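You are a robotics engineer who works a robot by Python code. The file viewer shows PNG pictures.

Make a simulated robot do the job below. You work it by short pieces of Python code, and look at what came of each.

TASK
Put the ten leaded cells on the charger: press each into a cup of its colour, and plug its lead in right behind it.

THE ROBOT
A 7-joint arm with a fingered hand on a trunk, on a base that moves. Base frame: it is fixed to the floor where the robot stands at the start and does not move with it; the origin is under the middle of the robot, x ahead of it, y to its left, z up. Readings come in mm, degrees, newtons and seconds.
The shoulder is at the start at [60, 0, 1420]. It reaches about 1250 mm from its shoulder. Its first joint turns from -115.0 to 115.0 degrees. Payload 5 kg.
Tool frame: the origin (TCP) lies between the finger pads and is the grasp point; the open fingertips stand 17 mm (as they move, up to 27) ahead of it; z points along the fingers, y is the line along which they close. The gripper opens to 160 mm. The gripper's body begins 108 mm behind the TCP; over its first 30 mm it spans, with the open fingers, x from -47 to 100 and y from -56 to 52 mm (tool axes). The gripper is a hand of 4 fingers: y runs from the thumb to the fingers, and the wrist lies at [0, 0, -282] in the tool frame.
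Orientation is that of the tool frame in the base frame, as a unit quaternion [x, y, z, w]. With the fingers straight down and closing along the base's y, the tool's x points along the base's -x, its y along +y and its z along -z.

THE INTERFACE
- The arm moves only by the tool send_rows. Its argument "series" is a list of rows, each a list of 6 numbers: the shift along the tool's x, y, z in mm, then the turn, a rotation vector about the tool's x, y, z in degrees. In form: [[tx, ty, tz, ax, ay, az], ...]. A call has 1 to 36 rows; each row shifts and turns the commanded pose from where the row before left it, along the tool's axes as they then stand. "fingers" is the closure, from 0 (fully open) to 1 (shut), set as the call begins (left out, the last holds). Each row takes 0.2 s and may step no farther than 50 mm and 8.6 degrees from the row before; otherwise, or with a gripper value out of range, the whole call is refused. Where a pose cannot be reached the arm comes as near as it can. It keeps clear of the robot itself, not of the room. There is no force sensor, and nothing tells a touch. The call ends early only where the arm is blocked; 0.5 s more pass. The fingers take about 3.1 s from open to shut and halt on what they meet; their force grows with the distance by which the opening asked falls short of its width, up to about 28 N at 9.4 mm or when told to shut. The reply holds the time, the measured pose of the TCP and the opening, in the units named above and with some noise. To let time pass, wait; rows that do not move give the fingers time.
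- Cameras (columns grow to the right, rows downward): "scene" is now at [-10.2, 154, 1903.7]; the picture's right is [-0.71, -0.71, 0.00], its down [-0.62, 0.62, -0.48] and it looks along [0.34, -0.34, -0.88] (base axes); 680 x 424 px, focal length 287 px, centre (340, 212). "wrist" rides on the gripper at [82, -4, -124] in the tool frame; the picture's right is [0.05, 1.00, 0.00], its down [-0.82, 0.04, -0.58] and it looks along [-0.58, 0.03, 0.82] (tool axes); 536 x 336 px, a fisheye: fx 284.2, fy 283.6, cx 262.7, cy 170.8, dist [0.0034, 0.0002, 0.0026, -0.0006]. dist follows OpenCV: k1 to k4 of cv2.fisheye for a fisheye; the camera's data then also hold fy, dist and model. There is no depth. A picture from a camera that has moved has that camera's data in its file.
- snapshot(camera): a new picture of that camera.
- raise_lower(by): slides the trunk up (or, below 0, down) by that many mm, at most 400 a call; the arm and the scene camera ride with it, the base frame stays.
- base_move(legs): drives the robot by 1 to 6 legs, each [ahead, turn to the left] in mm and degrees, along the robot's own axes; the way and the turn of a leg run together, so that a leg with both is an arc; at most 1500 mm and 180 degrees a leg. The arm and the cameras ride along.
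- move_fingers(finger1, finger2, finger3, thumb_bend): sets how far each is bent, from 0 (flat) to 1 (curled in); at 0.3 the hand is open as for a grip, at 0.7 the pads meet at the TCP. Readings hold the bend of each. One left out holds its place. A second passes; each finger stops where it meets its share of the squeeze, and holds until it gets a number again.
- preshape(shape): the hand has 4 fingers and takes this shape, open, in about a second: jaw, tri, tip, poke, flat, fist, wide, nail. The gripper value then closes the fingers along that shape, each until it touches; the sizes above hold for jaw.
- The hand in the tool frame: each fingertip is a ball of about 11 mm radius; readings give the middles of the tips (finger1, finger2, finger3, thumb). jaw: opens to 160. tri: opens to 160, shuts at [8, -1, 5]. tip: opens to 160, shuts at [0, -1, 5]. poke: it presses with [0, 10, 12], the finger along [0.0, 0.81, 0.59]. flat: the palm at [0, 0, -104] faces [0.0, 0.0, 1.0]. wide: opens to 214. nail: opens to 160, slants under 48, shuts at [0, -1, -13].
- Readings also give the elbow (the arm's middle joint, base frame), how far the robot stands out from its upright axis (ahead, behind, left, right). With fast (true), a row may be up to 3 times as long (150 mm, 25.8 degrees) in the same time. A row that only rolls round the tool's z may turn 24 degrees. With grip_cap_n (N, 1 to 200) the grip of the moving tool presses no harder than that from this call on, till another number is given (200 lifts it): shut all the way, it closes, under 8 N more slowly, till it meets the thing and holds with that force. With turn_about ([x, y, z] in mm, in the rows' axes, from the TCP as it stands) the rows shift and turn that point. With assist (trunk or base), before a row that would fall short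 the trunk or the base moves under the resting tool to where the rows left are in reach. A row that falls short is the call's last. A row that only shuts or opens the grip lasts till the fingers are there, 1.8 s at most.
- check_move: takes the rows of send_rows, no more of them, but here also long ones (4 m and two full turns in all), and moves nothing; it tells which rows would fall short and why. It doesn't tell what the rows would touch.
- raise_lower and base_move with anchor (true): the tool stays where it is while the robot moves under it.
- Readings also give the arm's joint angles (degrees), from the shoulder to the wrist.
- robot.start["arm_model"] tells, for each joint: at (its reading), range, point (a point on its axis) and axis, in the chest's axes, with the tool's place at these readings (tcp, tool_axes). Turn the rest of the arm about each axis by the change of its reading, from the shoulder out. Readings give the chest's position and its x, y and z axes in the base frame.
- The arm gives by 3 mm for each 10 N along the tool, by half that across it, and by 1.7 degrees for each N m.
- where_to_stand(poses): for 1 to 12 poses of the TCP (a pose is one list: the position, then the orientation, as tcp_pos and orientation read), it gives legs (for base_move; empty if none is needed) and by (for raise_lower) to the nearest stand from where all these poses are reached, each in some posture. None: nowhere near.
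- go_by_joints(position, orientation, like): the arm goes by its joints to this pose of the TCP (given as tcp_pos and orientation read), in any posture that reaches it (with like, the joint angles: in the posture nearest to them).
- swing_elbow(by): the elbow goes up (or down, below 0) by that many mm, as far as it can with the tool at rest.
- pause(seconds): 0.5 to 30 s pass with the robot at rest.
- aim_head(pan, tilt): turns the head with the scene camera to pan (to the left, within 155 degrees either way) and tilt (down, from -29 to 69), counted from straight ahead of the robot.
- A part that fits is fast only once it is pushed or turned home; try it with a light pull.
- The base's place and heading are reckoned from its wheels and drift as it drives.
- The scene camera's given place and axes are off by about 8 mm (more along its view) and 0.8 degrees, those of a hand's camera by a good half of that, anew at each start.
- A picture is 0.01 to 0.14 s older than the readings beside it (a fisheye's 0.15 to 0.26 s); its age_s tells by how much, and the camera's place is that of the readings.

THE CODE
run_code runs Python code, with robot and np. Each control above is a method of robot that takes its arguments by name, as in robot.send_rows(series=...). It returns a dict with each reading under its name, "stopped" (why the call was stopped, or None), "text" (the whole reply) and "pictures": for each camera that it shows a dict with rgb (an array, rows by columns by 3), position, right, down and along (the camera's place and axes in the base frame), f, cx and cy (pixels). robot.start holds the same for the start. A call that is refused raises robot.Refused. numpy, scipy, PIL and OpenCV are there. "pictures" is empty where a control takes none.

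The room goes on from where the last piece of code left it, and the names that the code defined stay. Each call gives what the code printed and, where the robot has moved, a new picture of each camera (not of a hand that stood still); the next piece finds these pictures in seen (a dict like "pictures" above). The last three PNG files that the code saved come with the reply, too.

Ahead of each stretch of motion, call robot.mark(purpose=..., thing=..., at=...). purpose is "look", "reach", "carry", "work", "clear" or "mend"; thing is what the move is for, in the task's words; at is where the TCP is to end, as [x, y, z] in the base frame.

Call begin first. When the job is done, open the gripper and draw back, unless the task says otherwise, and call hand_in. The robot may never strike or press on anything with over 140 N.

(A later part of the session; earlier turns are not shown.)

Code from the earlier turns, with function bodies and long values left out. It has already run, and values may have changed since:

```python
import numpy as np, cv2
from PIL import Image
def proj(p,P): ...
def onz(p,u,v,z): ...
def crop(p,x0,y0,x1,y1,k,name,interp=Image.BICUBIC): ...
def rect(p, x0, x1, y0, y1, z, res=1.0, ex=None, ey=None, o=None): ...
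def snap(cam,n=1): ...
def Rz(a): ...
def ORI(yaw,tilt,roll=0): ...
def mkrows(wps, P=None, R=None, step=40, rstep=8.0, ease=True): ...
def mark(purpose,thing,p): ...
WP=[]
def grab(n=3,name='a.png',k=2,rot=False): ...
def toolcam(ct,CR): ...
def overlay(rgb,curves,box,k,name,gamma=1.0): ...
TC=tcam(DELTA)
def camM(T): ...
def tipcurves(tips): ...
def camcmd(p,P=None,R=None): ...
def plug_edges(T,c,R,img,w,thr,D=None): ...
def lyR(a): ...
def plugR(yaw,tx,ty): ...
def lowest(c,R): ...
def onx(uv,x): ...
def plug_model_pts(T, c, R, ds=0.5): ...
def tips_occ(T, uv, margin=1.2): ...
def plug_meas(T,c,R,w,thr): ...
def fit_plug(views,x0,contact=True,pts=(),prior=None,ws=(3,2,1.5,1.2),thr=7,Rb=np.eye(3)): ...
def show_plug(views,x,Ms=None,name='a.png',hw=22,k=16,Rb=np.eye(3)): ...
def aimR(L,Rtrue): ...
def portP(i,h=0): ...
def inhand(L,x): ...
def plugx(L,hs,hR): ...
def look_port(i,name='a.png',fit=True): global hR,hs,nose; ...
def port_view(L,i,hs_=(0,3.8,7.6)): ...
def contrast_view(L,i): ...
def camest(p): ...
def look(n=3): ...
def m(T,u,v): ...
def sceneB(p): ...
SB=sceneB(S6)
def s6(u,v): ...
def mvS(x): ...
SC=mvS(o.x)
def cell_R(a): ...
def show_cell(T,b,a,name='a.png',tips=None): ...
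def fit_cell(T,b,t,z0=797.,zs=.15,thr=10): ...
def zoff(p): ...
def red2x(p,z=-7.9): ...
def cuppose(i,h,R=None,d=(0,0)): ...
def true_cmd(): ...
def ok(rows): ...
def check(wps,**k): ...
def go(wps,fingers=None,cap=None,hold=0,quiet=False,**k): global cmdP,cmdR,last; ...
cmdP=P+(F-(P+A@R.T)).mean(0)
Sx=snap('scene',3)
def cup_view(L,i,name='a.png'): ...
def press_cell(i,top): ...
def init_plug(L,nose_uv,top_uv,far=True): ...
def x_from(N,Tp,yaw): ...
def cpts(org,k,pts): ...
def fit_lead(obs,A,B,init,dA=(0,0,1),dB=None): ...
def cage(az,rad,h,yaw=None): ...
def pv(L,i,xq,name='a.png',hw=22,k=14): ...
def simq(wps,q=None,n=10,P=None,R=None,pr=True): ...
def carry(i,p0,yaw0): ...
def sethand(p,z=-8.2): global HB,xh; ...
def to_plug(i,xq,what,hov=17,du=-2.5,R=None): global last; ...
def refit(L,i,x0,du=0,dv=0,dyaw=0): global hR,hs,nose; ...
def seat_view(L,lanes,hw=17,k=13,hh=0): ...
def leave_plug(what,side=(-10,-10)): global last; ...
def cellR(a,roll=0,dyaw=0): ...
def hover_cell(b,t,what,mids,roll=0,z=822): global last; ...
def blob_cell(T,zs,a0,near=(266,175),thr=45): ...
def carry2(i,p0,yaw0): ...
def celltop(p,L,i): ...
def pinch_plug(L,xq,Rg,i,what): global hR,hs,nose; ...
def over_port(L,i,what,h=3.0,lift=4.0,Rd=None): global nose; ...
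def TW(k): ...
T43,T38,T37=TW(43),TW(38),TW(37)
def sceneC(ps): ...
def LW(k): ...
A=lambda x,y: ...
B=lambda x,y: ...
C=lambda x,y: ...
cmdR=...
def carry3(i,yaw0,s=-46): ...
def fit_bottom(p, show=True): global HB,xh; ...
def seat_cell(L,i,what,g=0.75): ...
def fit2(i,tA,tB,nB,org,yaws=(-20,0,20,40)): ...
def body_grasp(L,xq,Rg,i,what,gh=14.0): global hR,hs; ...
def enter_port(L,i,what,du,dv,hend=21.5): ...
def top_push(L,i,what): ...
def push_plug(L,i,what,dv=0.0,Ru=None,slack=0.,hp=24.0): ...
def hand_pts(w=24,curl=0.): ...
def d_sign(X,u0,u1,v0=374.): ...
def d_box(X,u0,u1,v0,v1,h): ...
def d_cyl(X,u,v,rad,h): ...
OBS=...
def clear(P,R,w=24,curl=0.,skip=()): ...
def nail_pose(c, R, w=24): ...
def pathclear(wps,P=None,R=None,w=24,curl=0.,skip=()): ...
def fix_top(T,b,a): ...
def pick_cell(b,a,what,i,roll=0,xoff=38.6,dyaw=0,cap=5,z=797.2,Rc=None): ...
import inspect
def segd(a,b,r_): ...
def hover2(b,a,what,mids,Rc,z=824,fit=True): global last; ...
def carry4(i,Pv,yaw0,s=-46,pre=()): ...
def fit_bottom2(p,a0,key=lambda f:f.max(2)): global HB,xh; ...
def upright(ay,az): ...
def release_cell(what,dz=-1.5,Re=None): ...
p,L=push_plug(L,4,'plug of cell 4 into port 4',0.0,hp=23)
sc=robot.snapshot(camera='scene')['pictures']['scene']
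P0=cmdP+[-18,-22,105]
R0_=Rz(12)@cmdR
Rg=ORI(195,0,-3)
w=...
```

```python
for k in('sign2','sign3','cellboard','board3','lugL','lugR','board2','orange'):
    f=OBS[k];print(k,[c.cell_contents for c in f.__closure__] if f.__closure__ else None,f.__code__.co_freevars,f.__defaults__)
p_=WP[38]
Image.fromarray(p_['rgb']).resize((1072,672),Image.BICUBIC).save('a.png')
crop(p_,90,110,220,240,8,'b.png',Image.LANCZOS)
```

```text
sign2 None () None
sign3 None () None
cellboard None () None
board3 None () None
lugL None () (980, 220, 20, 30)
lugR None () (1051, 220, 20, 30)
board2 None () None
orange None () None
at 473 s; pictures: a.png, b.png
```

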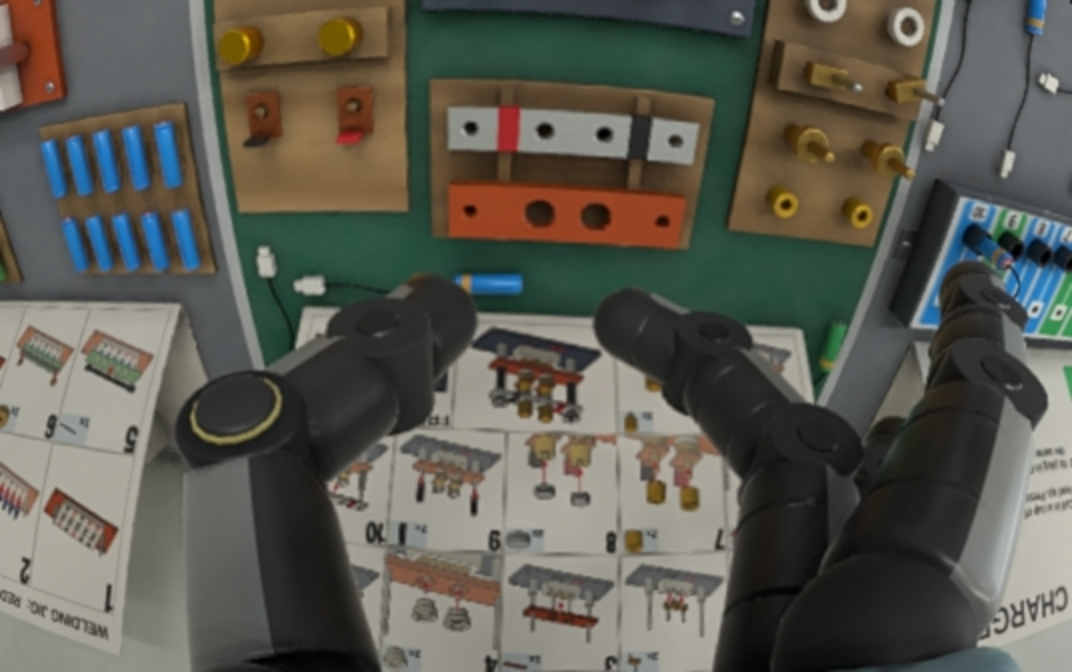

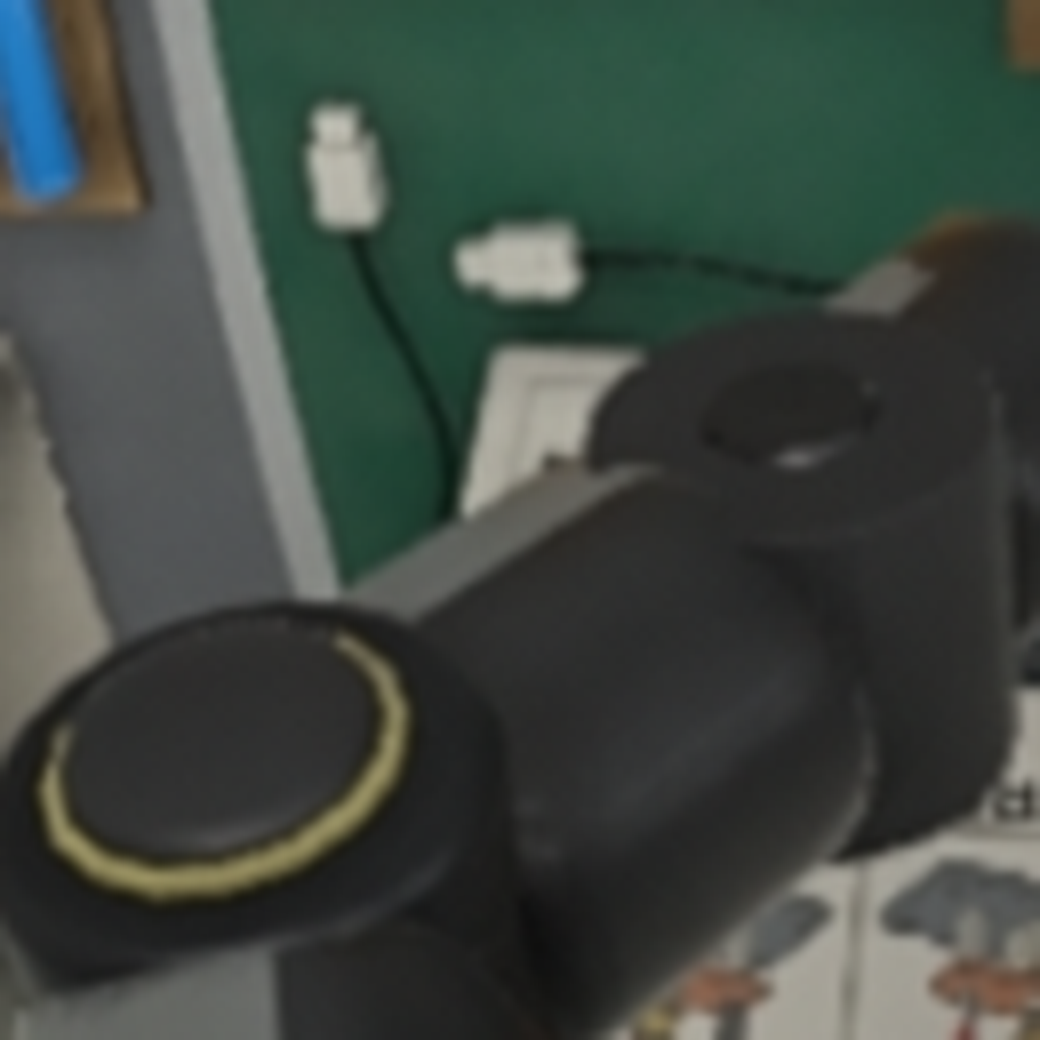

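```python
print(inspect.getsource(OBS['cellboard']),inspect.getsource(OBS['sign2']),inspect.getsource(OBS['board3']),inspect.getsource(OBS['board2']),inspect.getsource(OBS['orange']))
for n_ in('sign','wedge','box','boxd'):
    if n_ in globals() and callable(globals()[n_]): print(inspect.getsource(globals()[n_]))
print(T38.keys(),T38['position'],SB.keys(),SB['position'],SC.keys(),SC['position'],Sx['position'])
a_=rect(T38,950,1250,160,440,797,0.33)
S_=dict(SC);S_['rgb']=snap('scene',6)['rgb']
b_=rect(S_,950,1250,160,440,797,0.33)
Image.fromarray(np.hstack([a_,b_])).save('a.png')
```

```text
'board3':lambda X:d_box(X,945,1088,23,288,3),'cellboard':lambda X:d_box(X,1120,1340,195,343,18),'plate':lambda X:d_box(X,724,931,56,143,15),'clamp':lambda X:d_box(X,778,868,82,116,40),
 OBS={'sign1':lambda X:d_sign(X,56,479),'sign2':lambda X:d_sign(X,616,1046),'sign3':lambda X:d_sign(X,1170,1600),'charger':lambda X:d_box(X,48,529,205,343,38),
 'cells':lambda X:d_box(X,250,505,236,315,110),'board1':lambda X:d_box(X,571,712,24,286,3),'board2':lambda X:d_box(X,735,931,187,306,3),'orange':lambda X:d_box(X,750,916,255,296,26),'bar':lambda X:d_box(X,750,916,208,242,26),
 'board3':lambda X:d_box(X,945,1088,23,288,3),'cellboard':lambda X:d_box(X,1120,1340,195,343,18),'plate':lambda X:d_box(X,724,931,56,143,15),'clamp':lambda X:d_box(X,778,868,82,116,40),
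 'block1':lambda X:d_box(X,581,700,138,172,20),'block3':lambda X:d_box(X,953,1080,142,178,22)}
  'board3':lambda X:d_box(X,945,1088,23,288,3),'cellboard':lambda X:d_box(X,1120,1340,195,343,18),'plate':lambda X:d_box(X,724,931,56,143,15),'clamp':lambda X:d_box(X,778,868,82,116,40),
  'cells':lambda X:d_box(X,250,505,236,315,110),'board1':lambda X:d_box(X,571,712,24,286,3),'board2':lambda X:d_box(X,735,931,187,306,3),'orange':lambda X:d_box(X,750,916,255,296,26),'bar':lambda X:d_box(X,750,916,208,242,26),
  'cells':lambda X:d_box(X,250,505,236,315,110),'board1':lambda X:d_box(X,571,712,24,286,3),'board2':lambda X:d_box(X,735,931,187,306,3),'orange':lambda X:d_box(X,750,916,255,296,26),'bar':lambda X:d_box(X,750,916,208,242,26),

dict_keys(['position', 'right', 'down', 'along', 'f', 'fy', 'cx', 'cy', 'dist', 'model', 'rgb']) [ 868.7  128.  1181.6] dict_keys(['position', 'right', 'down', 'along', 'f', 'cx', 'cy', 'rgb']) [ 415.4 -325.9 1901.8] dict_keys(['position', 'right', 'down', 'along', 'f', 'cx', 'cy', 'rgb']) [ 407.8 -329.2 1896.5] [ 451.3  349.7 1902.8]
at 473 s; pictures: a.png
```

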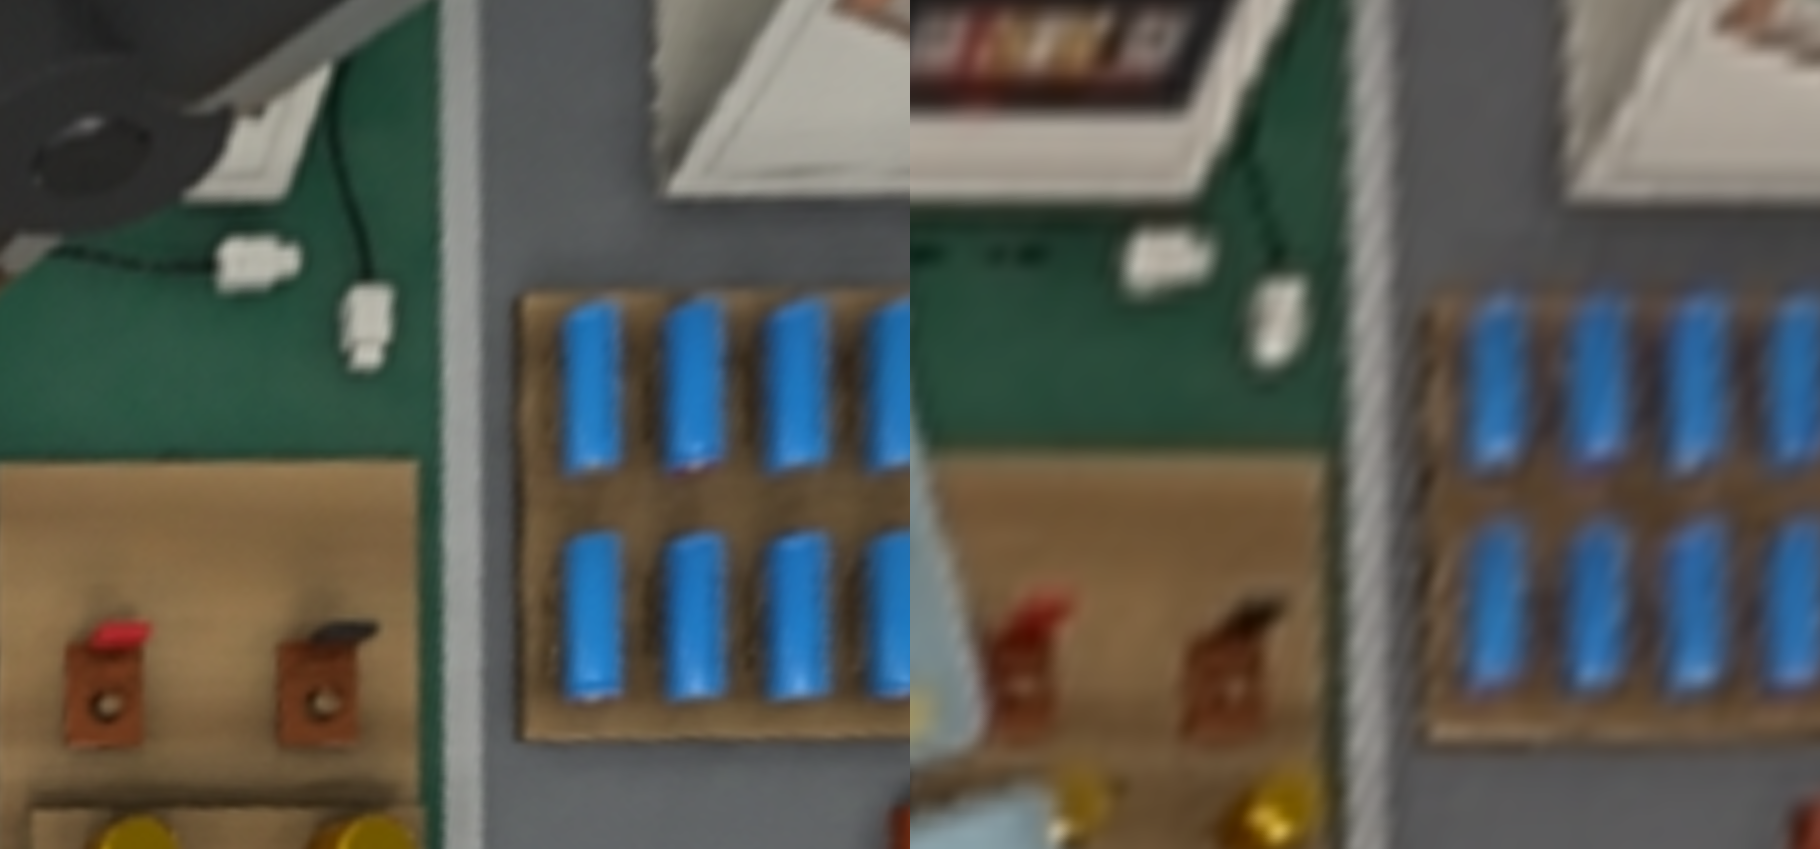

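```python
OBS['cellboard']=lambda X:np.minimum(d_box(X,1121,1340,195,343,4),np.minimum(segd((1138,287,807),(1138,330,807),7.5)(X),d_box(X,1140,1340,205,336,18)))
for yaw in(185,190,195,200):
    R=ORI(yaw,0,-2);P=nail_pose(np.array([1069,335.]),R,22);print(yaw,clear(P,R,22)[:4])
Rg=ORI(195,0,-2)
w=[(np.array([420,275,1000.]),ORI(195,0)),(np.array([900,285,960.]),ORI(195,0)),(np.array([1066,324,880.]),Rg),(np.array([1069,332,832.]),Rg,20)]
leave_plug('plug of cell 4')
if check(w):
    mark('reach','plug of the green cell beside the sign',[1069,334,798])
    last=robot.preshape(shape='nail')
    go(w,fingers=0.86,hold=2)
    p=grab(5,name=None);T=camcmd(p);zo=zoff(p);print(zo,p['tips'])
    overlay(p['rgb'],tipcurves(p['tips']),(170,50,370,230),6,'a.png',0.7)
```

```text
185 [(3.9, 'plugE', 'f2a'), (4.6, 'cellboard', 'thumb ip'), (6.4, 'board3', 'f1a'), (8.2, 'mat', 'f1a')]
190 [(5.2, 'board3', 'f1a'), (5.6, 'cellboard', 'thumb ip'), (5.6, 'plugE', 'f2a'), (8.2, 'mat', 'f1a')]
195 [(5.2, 'board3', 'f1a'), (5.7, 'cellboard', 'thumb ip'), (7.4, 'plugE', 'f2a'), (8.2, 'mat', 'f1a')]
200 [(5.2, 'board3', 'f1a'), (6.2, 'cellboard', 'thumb ip'), (8.2, 'mat', 'f1a'), (9.2, 'plugE', 'f2a')]
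25 every row is in reach
t 482.3 stop None tcp [1066.8  331.9  829.2] err [-2.2 -0.1 -2.8] rerr [-0.3 -0.2  0.2] w 21.8 q [54.6, 82.7, 32.1, 72.8, -52.5, 41.0, -110.7]
pic 172
-3.354366093337944 [[29.3, 125.0, -15.4], [0.0, 21.6, -12.4], [-30.0, 125.3, -15.3], [0.9, -24.3, -13.5]]
at 482 s; pictures: scene, wrist, a.png
```

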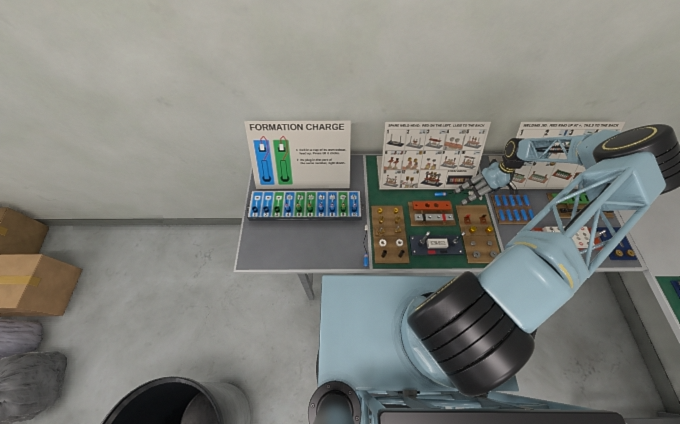

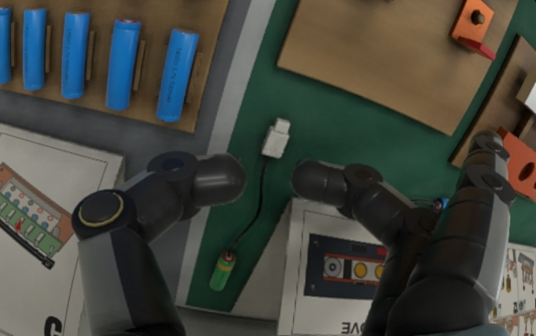

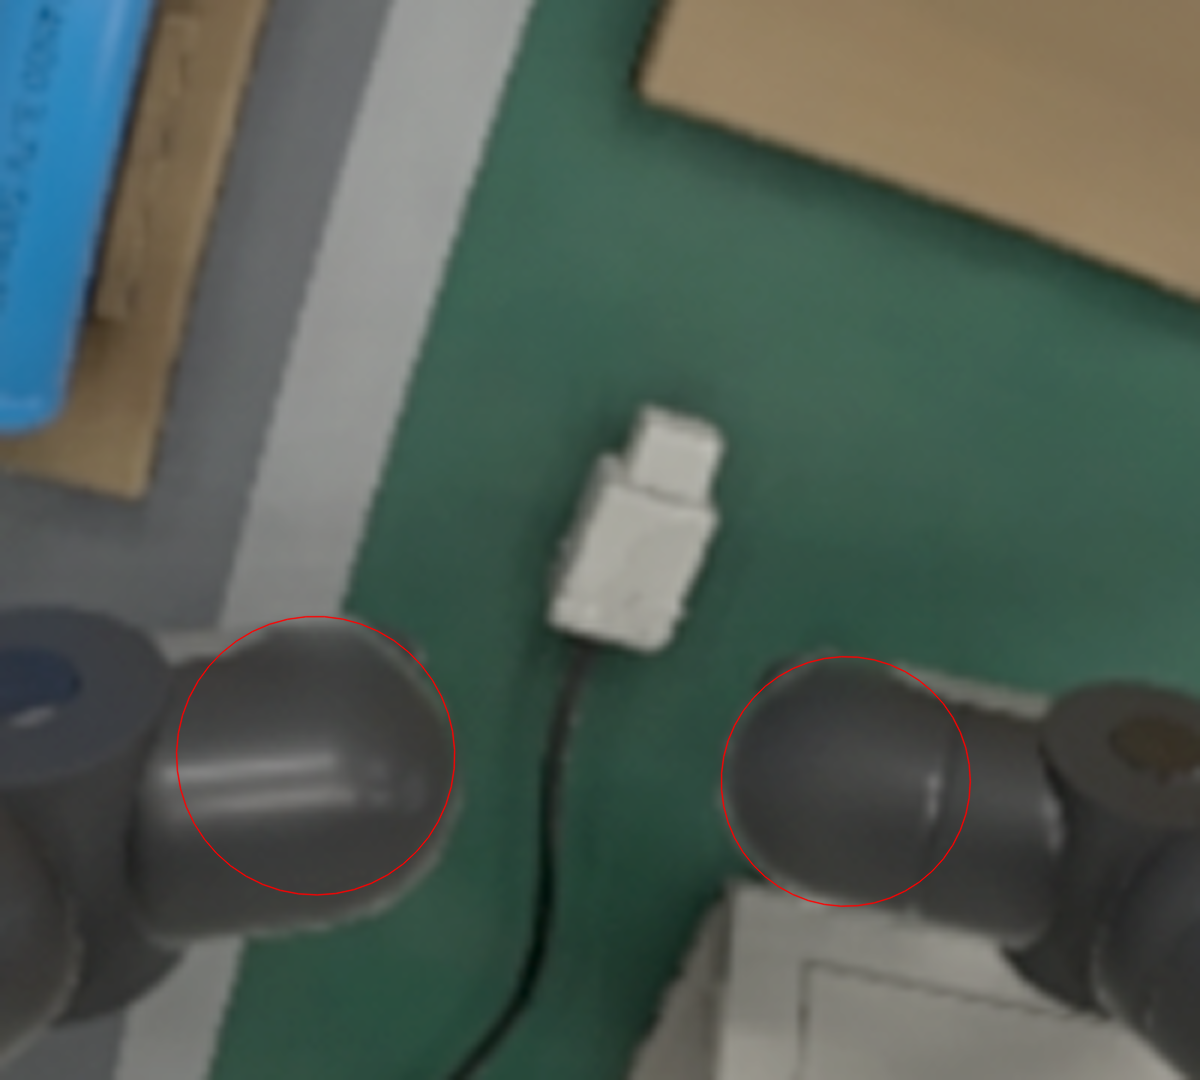

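```python
zs=797-zo
cs=[onz(T,*c,zs+7.6) for c in cpts((170,50),6,[(603,478),(717,517),(668,652),(550,620)])]
print(np.round(cs,1));cp=np.mean(cs,0);ap=(cs[0]+cs[1]-cs[2]-cs[3]);ap/=np.linalg.norm(ap);print(cp,np.degrees(np.arctan2(ap[1],ap[0])))
print('cell',onz(T,229,255,zs+7),onz(T,217,284,zs+7))
print('sign corner',onz(T,*cpts((170,50),6,[(733,885)])[0],zs+3),'board',onz(T,*cpts((170,50),6,[(140,497)])[0],zs+3))
print('E top',onz(T,445,203,zs+7))
Image.fromarray(rect(T,950,1200,250,560,zs+4,0.3)).save('a.png')
```

```text
[[1070.3  322.4  808. ]
 [1057.7  323.1  808. ]
 [1056.8  340.2  808. ]
 [1070.2  340.1  808. ]]
[1063.8  331.5  808. ] -88.34226893779697
cell [1064.8  448.5  807.4] [1065.1  500.4  807.4]
sign corner [1035.8  372.6  803.4] board [1115.5  340.7  803.4]
E top [899.2 339.7 807.4]
at 482 s; pictures: a.png
```

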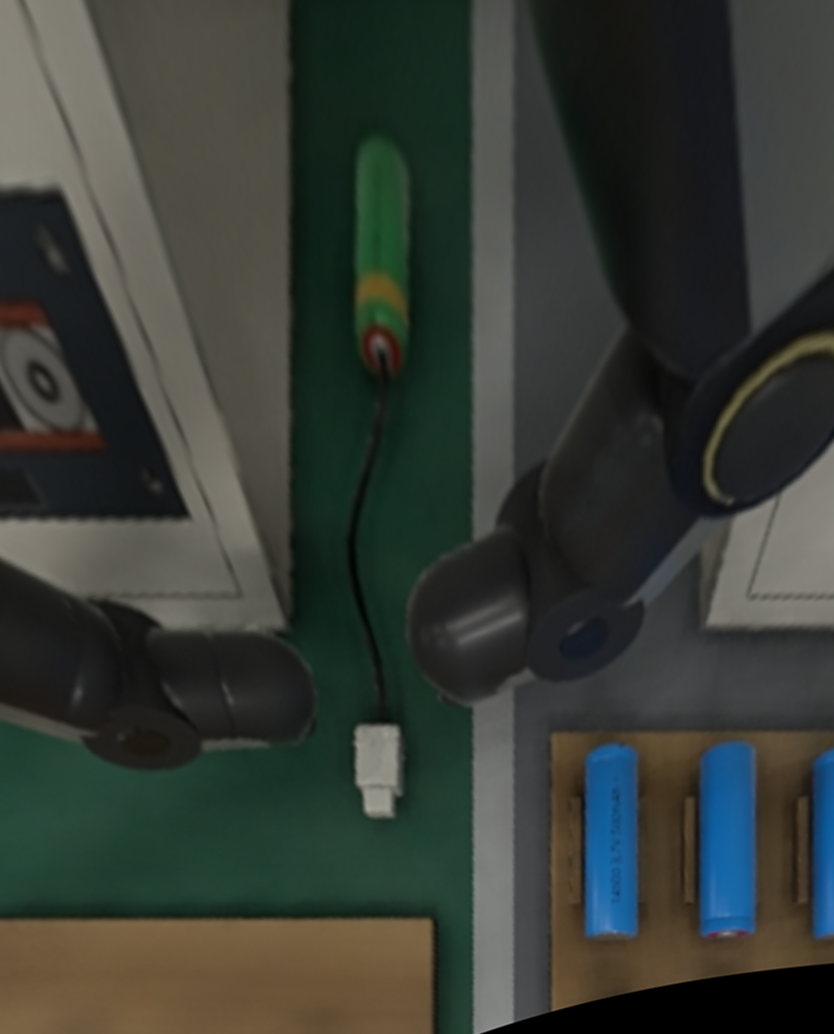

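```python
Rg=ORI(191,0,-1.5)
pk=np.r_[cp[:2],0]-Rg@np.array([0,-1.3,-4]);pk[2]=797.2
mark('reach','plug of the green cell beside the sign',pk)
go([(pk+[0,0,14],Rg,9),(pk,Rg,4.5)],hold=1)
p=grab(name=None);a_=overlay(p['rgb'],[],(200,100,340,230),6,None,0.7)
go([],fingers=1.0,cap=5,hold=6)
print(last['fingertips'])
mark('carry','green cell, by its plug, to mat 1',[304,133,800])
go([(pk+[0,0,16],Rg,6)],quiet=True)
go([(pk+[0,-3,40],Rg,10)],cap=14,hold=1)
p=grab(name=None);print(p['tips'],last['width'])
Image.fromarray(np.hstack([a_,overlay(p['rgb'],[],(200,100,340,230),6,None,0.7)])).save('a.png')
```

```text
t 484.2 stop None tcp [1061.2  330.1  798.5] err [-1.1 -1.1  1.3] rerr [-0.  -0.7 -0.1] w 22.2 q [52.8, 84.7, 29.7, 71.5, -52.5, 38.2, -105.7]
pic 173
t 485.9 stop None tcp [1060.7  330.5  799.1] err [-1.7 -0.7  1.9] rerr [-0.2  0.6  0.1] w 9.5 q [53.5, 85.3, 30.8, 70.6, -51.6, 39.5, -107.5]
[[29.3, 121.7, -12.0], [-0.1, 12.8, -12.9], [-30.6, 115.2, -5.5], [-0.4, -18.3, -15.0]]
t 488.1 stop None tcp [1062.6  325.5  835.9] err [ 0.2 -2.7 -1.3] rerr [-0.2 -0.3  0.1] w 3.4 q [54.4, 81.1, 31.1, 75.3, -52.6, 39.4, -105.3]
pic 174
[[29.2, 95.0, 4.1], [0.6, 11.1, -12.7], [-30.4, 95.9, 4.3], [0.1, -17.0, -13.0]] 3.4
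at 488 s; pictures: scene, wrist, a.png
```

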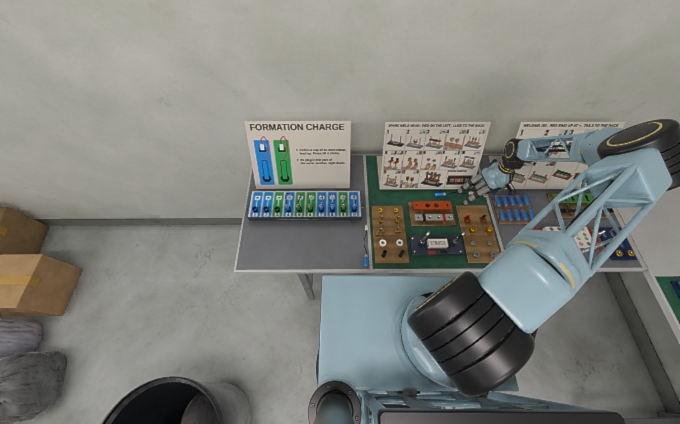

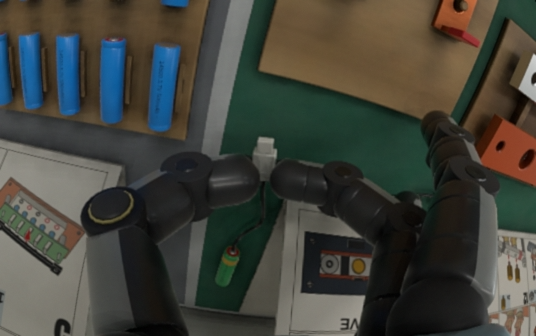

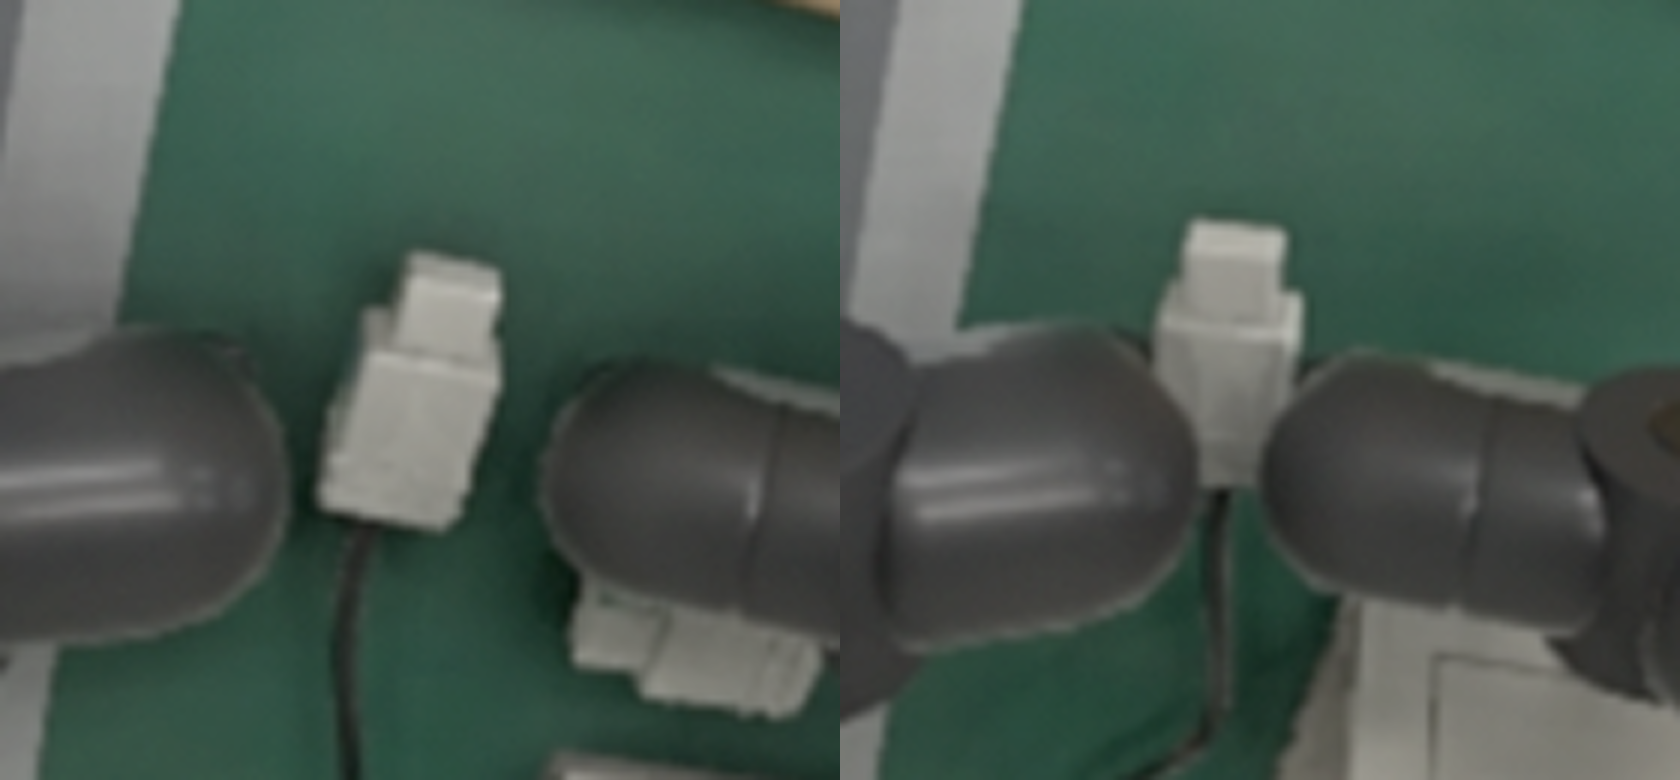

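```python
w=[(np.array([1065,308,885.]),Rg,18),(np.array([1066,296,945.]),Rg,12),(np.array([1066,294,975.]),Rg,8),(np.array([1064,290,1015.]),Rg,14)]
go(w,hold=2)
p=grab(name=None);TE=camcmd(p);zoE=zoff(p);print(zoE,p['tips'])
crop(p,190,60,390,260,5,'a.png',Image.LANCZOS)
sc=snap('scene',2);crop(sc,430,120,550,230,8,'b.png',Image.LANCZOS)
```

```text
t 491.8 stop None tcp [1062.6  289.8 1013.1] err [-1.4 -0.2 -1.9] rerr [-0.3 -0.2  0.1] w 3.4 q [61.1, 63.4, 35.9, 90.7, -48.2, 43.7, -105.6]
pic 175
-2.096556841522556 [[29.2, 95.0, 4.1], [0.6, 11.1, -12.7], [-30.4, 95.9, 4.3], [0.1, -17.0, -13.0]]
at 494 s; pictures: scene, wrist, a.png, b.png
```

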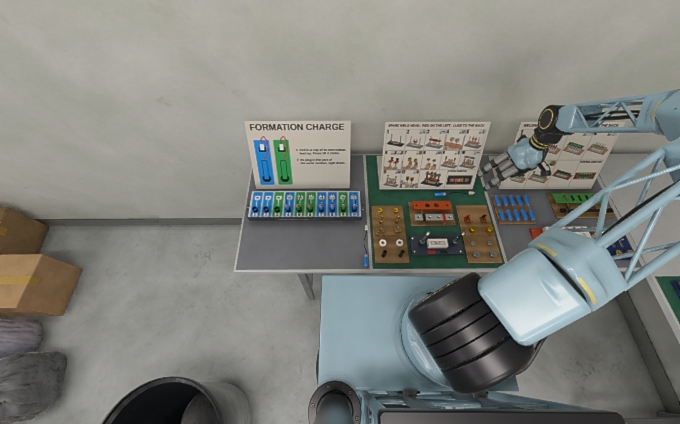

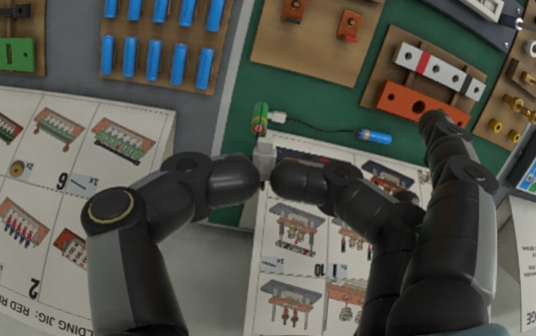

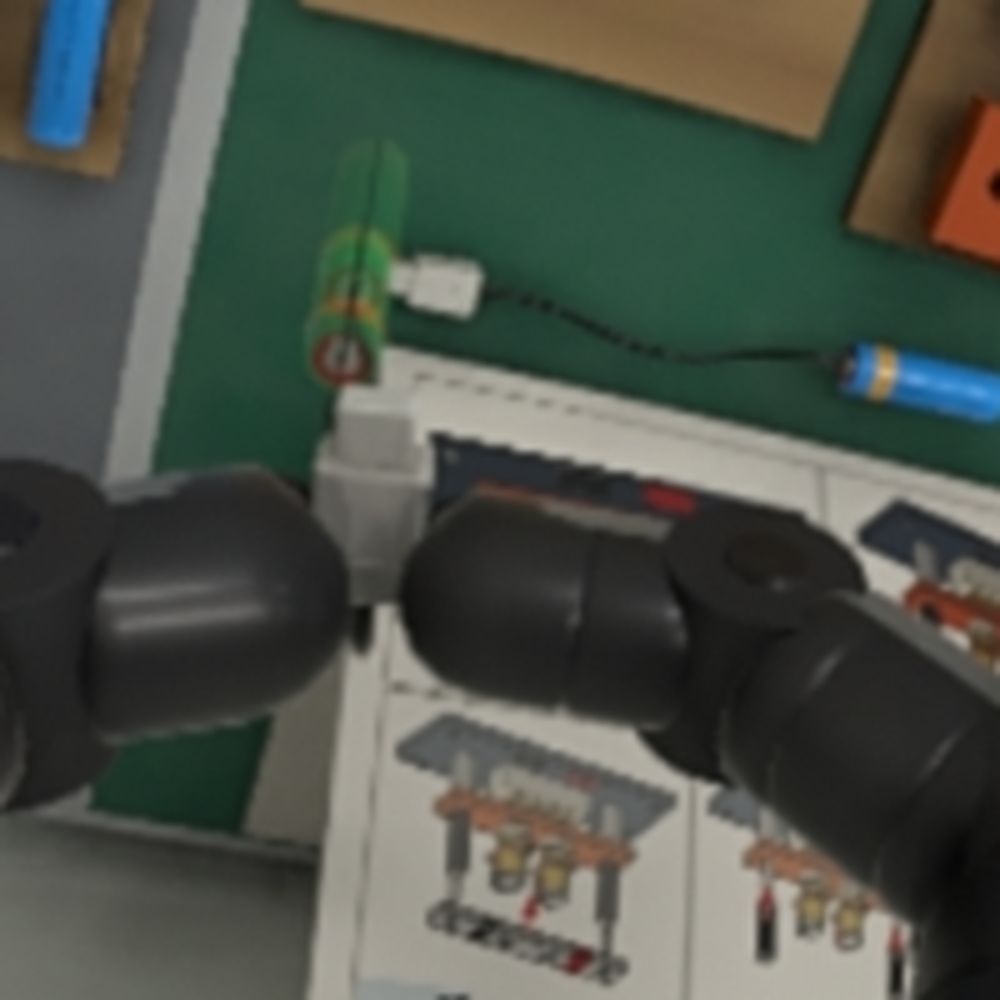

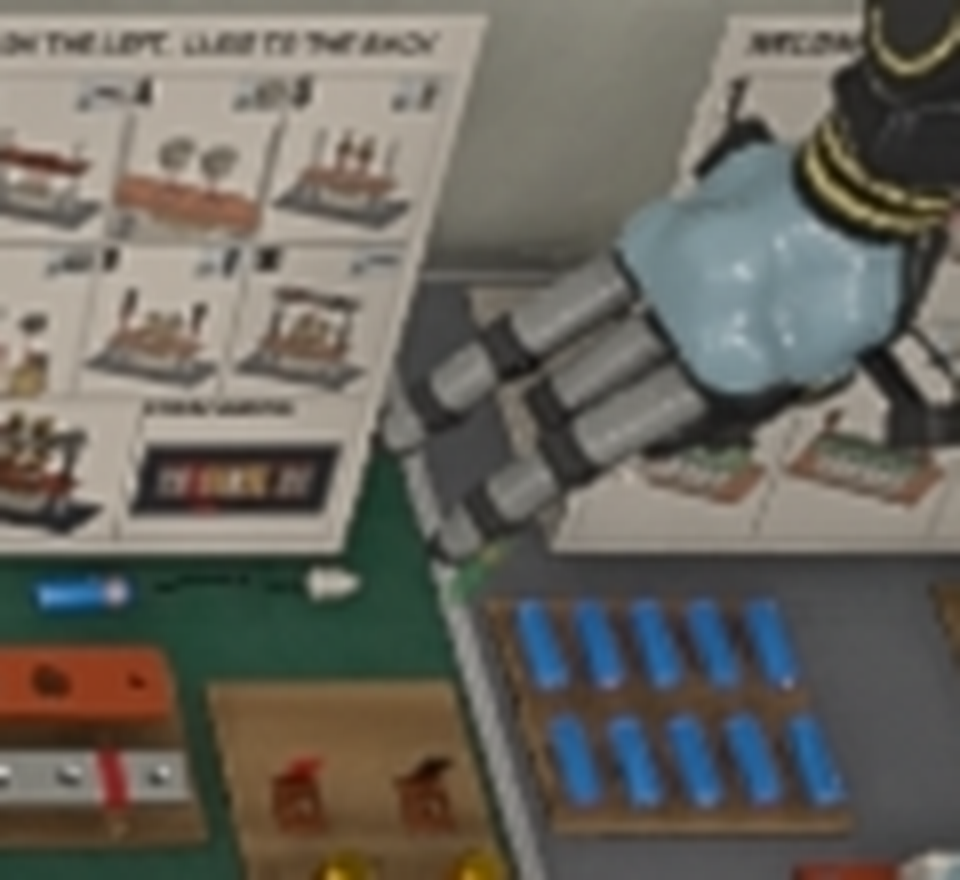

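```python
d=np.array([np.cos(np.radians(40)),np.sin(np.radians(40)),0]);B0=np.array([175,32,797.])
Rl=ORI(310,0,-3)
w=[(np.array([1030,268,1045.]),ORI(195,0),16),(np.array([930,225,1075.]),ORI(205,0),30),(np.array([700,190,1085.]),ORI(235,0),36),(np.array([450,130,1075.]),ORI(275,5),36),(np.array([270,75,1030.]),ORI(305,5,-3),28),(B0+d*22+[0,0,190],Rl,14)]
q=simq(w);print(check(w))
lay=[(B0+d*24+[0,0,150],Rl,10),(B0+d*68+[0,0,128],Rl,12),(B0+d*110+[0,0,92],Rl,12),(B0+d*145+[0,0,50],ORI(310,0,-7),12),(B0+d*163+[0,0,14],ORI(310,0,-9),10),(B0+d*166+[0,0,3.5],ORI(310,0,-9),5)]
q=simq(lay,q,P=w[-1][0],R=w[-1][1])
print(clear(lay[-1][0],lay[-1][1],4,1)[:4],clear(lay[-1][0],lay[-1][1],24,0)[:4],pathclear(lay,w[-1][0],w[-1][1],4,1))
```

```text
[62.0, 58.0, 36.0, 99.0, -50.0, 41.0, -104.0] 0.0
[61.0, 50.0, 38.0, 114.0, -54.0, 36.0, -102.0] 0.0
[44.0, 44.0, 41.0, 131.0, -66.0, 30.0, -95.0] 0.0
[14.0, 47.0, 47.0, 134.0, -76.0, 38.0, -91.0] 0.0
[-7.0, 59.0, 49.0, 124.0, -77.0, 47.0, -103.0] 0.0
[-13.0, 66.0, 50.0, 118.0, -79.0, 45.0, -105.0] 0.0
35 every row is in reach
True
[-15.0, 70.0, 47.0, 116.0, -83.0, 44.0, -103.0] 0.0
[-11.0, 71.0, 44.0, 116.0, -85.0, 42.0, -105.0] 0.0
[-9.0, 73.0, 41.0, 114.0, -89.0, 40.0, -108.0] 0.0
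[-7.0, 78.0, 39.0, 109.0, -84.0, 41.0, -117.0] 0.0
[-6.0, 82.0, 38.0, 104.0, -82.0, 42.0, -122.0] 0.0
[-6.0, 83.0, 37.0, 104.0, -83.0, 41.0, -122.0] 0.0
[(1.1, 'cells', 'camera'), (1.1, 'charger', 'thumb2'), (3.4, 'mat', 'f1a'), (137.3, 'cellD', 'f1a')] [(-2.9, 'charger', 'thumb2'), (1.1, 'cells', 'camera'), (5.3, 'mat', 'thumb2'), (122.4, 'cellD', 'f1a')] [((1.1, 'cells', 'camera'), [302.0, 139.0, 800.0]), ((3.7, 'cells', 'camera'), [301.0, 138.0, 804.0]), ((8.1, 'charger', 'thumb2'), [300.0, 137.0, 810.0])]
at 495 s; pictures: scene, wrist
```

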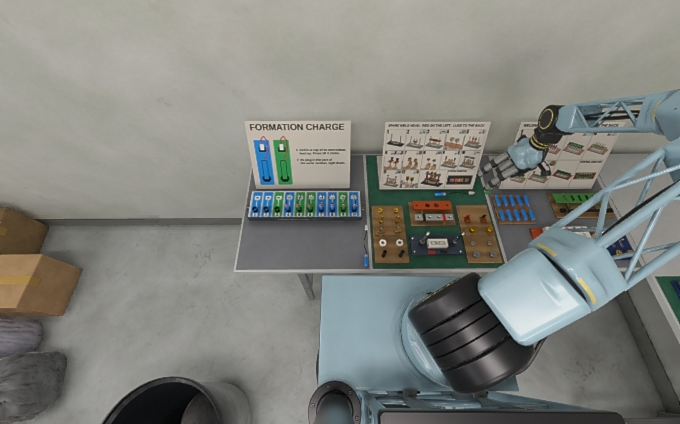

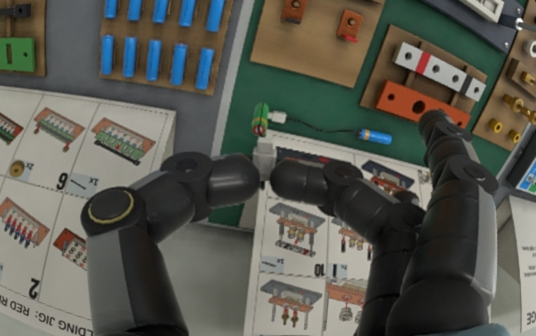

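```python
d=np.array([np.cos(np.radians(30)),np.sin(np.radians(30)),0]);B0=np.array([175,36,797.])
Rl=ORI(300,0,-3)
w=[(np.array([1030,268,1045.]),ORI(195,0),16),(np.array([930,225,1075.]),ORI(205,0),30),(np.array([700,190,1085.]),ORI(235,0),36),(np.array([450,130,1075.]),ORI(270,5),36),(np.array([270,75,1030.]),ORI(296,5,-3),28),(B0+d*22+[0,0,185],Rl,14)]
lay=[(B0+d*24+[0,0,150],Rl,10),(B0+d*68+[0,0,128],Rl,12),(B0+d*110+[0,0,92],Rl,12),(B0+d*145+[0,0,50],ORI(300,0,-7),12),(B0+d*163+[0,0,14],ORI(300,0,-9),10),(B0+d*166+[0,0,3.5],ORI(300,0,-9),5)]
print(clear(lay[-1][0],lay[-1][1],24,0)[:3],len(mkrows(w)[0]))
mark('carry','green cell, by its plug, to mat 1',lay[-1][0])
go(w,hold=0)
p=grab(1,name=None);T=camcmd(p);print(zoff(p),p['tips'])
crop(p,190,40,390,240,5,'a.png',Image.LANCZOS)
```

```text
[(5.3, 'mat', 'thumb2'), (6.8, 'charger', 'thumb2'), (29.8, 'cells', 'camera')] 35
t 502.2 stop None tcp [194.1  43.7 978.9] err [-0.  -3.3 -3.1] rerr [-0.3 -0.1  0.1] w 2.4 q [-13.5, 66.9, 48.3, 117.4, -79.8, 43.7, -94.9]
pic 176
-3.5642864638983838 [[29.9, 95.5, 5.0], [0.5, 11.2, -10.6], [-29.5, 93.5, 4.8], [0.3, -15.6, -13.0]]
at 503 s; pictures: scene, wrist, a.png
```

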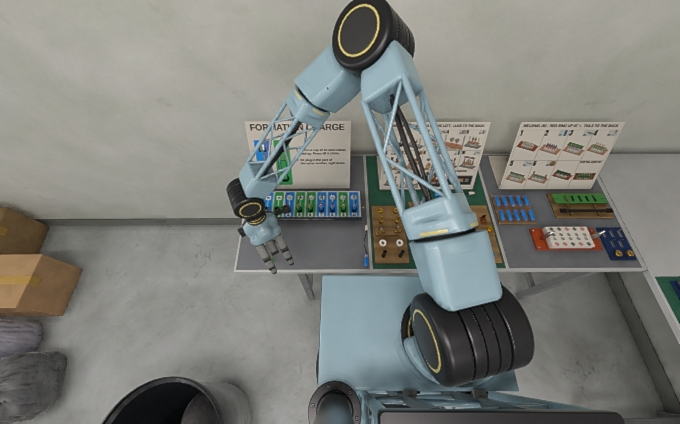

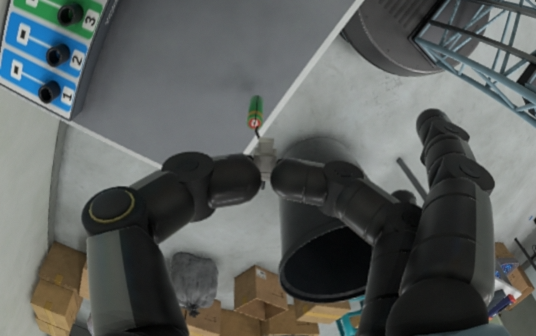

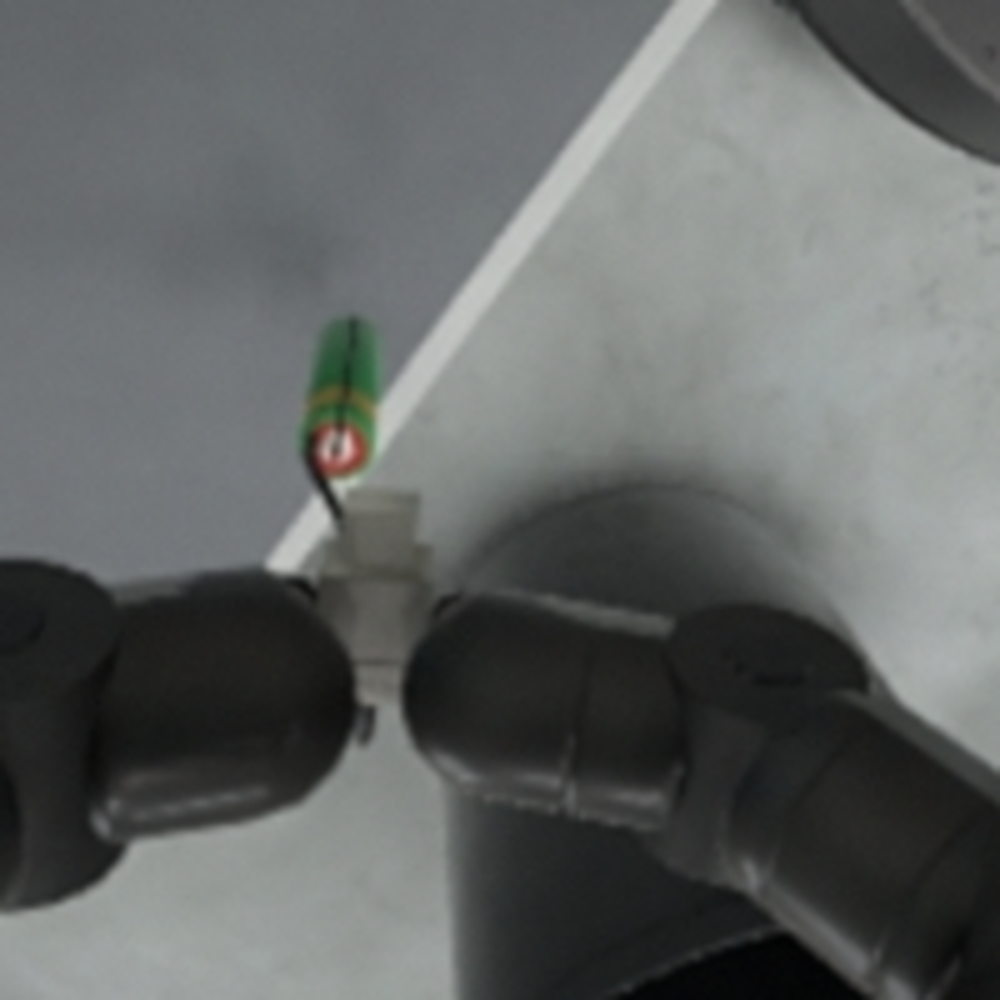

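```python
print('bottom',onz(T,260,108,830),'top',onz(T,257.5,129,878))
lay=[(B0+d*26+[0,4,148],Rl,10),(B0+d*68+[0,4,126],Rl,12),(B0+d*110+[0,2,90],Rl,12),(B0+d*143+[0,0,50],ORI(300,0,-7),12),(B0+d*160+[0,0,16],ORI(300,0,-9),10),(B0+d*163+[0,0,7],ORI(300,0,-9),5)]
go(lay,hold=1)
p=grab(2,name=None);T=camcmd(p);print(zoff(p),p['tips'])
crop(p,170,110,370,336,5,'a.png',Image.LANCZOS)
```

```text
bottom [169.3  29.8 830. ] top [166.3  32.9 878. ]
t 508.8 stop None tcp [315.2 112.6 803.2] err [-1.  -4.9 -0.8] rerr [-0.1  0.2  0.3] w 4.1 q [-6.2, 81.5, 35.3, 107.3, -84.9, 37.3, -109.2]
pic 177
-1.2464794921928615 [[29.9, 95.5, 5.0], [-0.6, 12.3, -10.2], [-30.4, 94.2, 4.0], [0.3, -16.1, -15.6]]
at 509 s; pictures: scene, wrist, a.png
```

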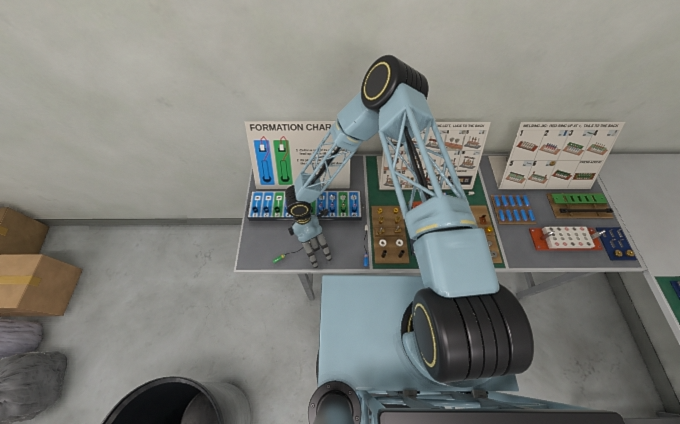

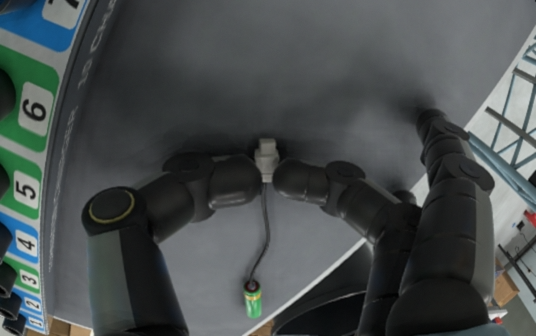

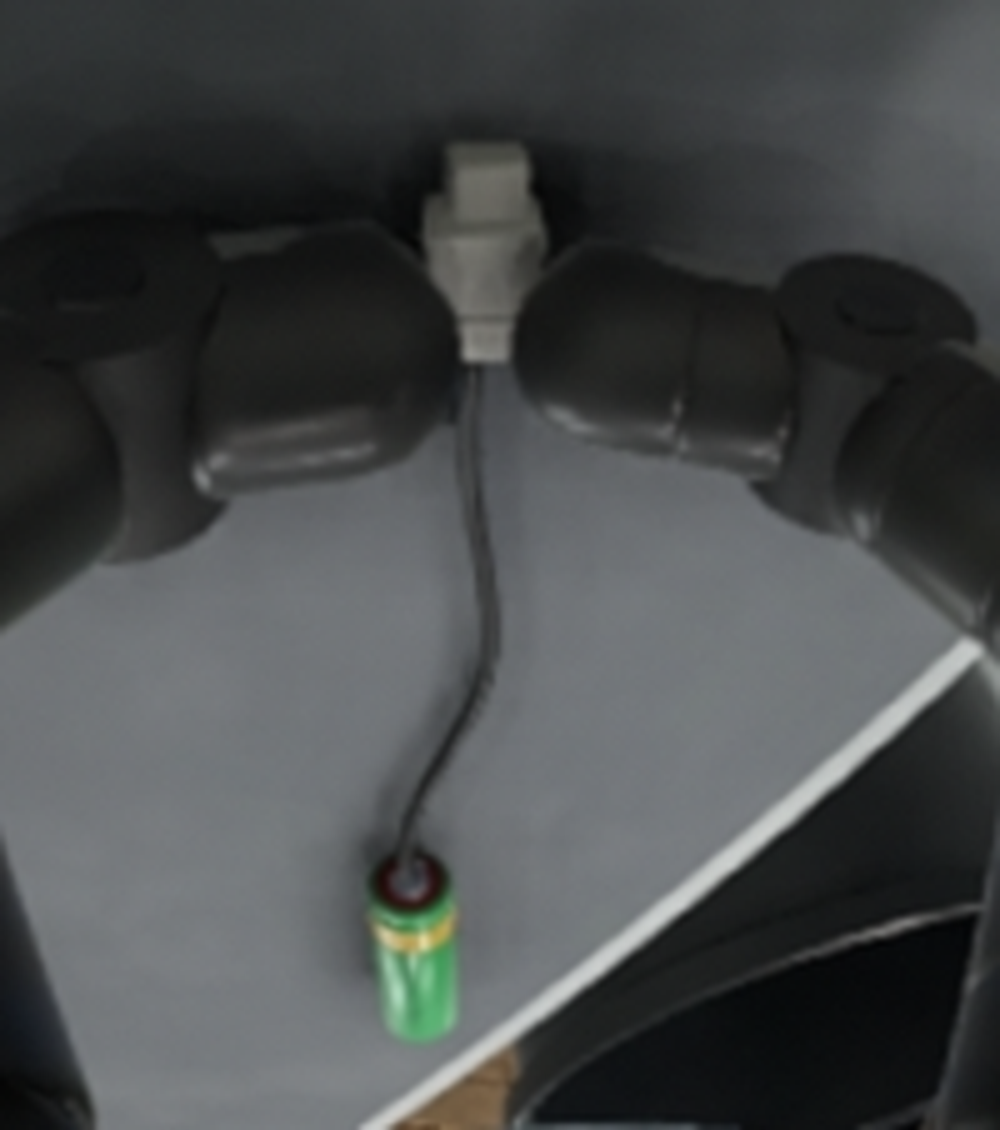

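```python
zs=797-zoff(p)
t_=onz(T,251.6,286,zs+7);b_=onz(T,254,311,zs+7);a=(t_-b_)/np.linalg.norm(t_-b_);b_=t_-48.6*a
b,a,_=fit_cell(T,b_,t_,zs);print(t_,b+48.6*a)
Rc=cellR(a,-1);ph=b+38*a;ph[2]=824
mark('clear','plug of the green cell',cmdP+[0,0,25])
go([],fingers=0.85,cap=200,hold=3,quiet=True)
mark('reach','green cell for cup 3',ph-[0,0,26])
go([(cmdP+[0,0,20],cmdR,10),(cmdP*.5+ph*.5+[0,0,24],ORI(np.degrees(np.arctan2(a[1],a[0]))-90,0,-4),30),(ph,Rc,20)],hold=2)
p=grab(name=None);T=camcmd(p);zo=zoff(p);print(zo,p['tips'])
b0,t0=blob_cell(T,797-zo,a);b,a,zs=fit_cell(T,b0,t0,797-zo);b=fix_top(T,b,a);show_cell(T,b,a,'a.png',p['tips'])
```

```text
cell bottom [165.3  34.3 805.2] dir 33.3 surface 798.2 n 51 med 0.14
[207.4  62.  805.2] [205.9  60.9 805.2]
t 513.3 stop None tcp [195.9  53.6 820. ] err [-1.1 -1.6 -4. ] rerr [-0.4 -0.3  0.3] w 25.3 q [-18.8, 80.2, 38.2, 108.7, -95.8, 38.0, -89.9]
pic 178
-4.043184906349552 [[30.6, 122.0, -13.4], [0.1, 22.8, -12.3], [-30.3, 125.1, -14.8], [0.6, -24.7, -14.4]]
cell bottom [165.2  30.4 808.1] dir 33.4 surface 801.1 n 112 med 0.21
axial shift -5.7 side -0.5
at 513 s; pictures: scene, wrist, a.png
```

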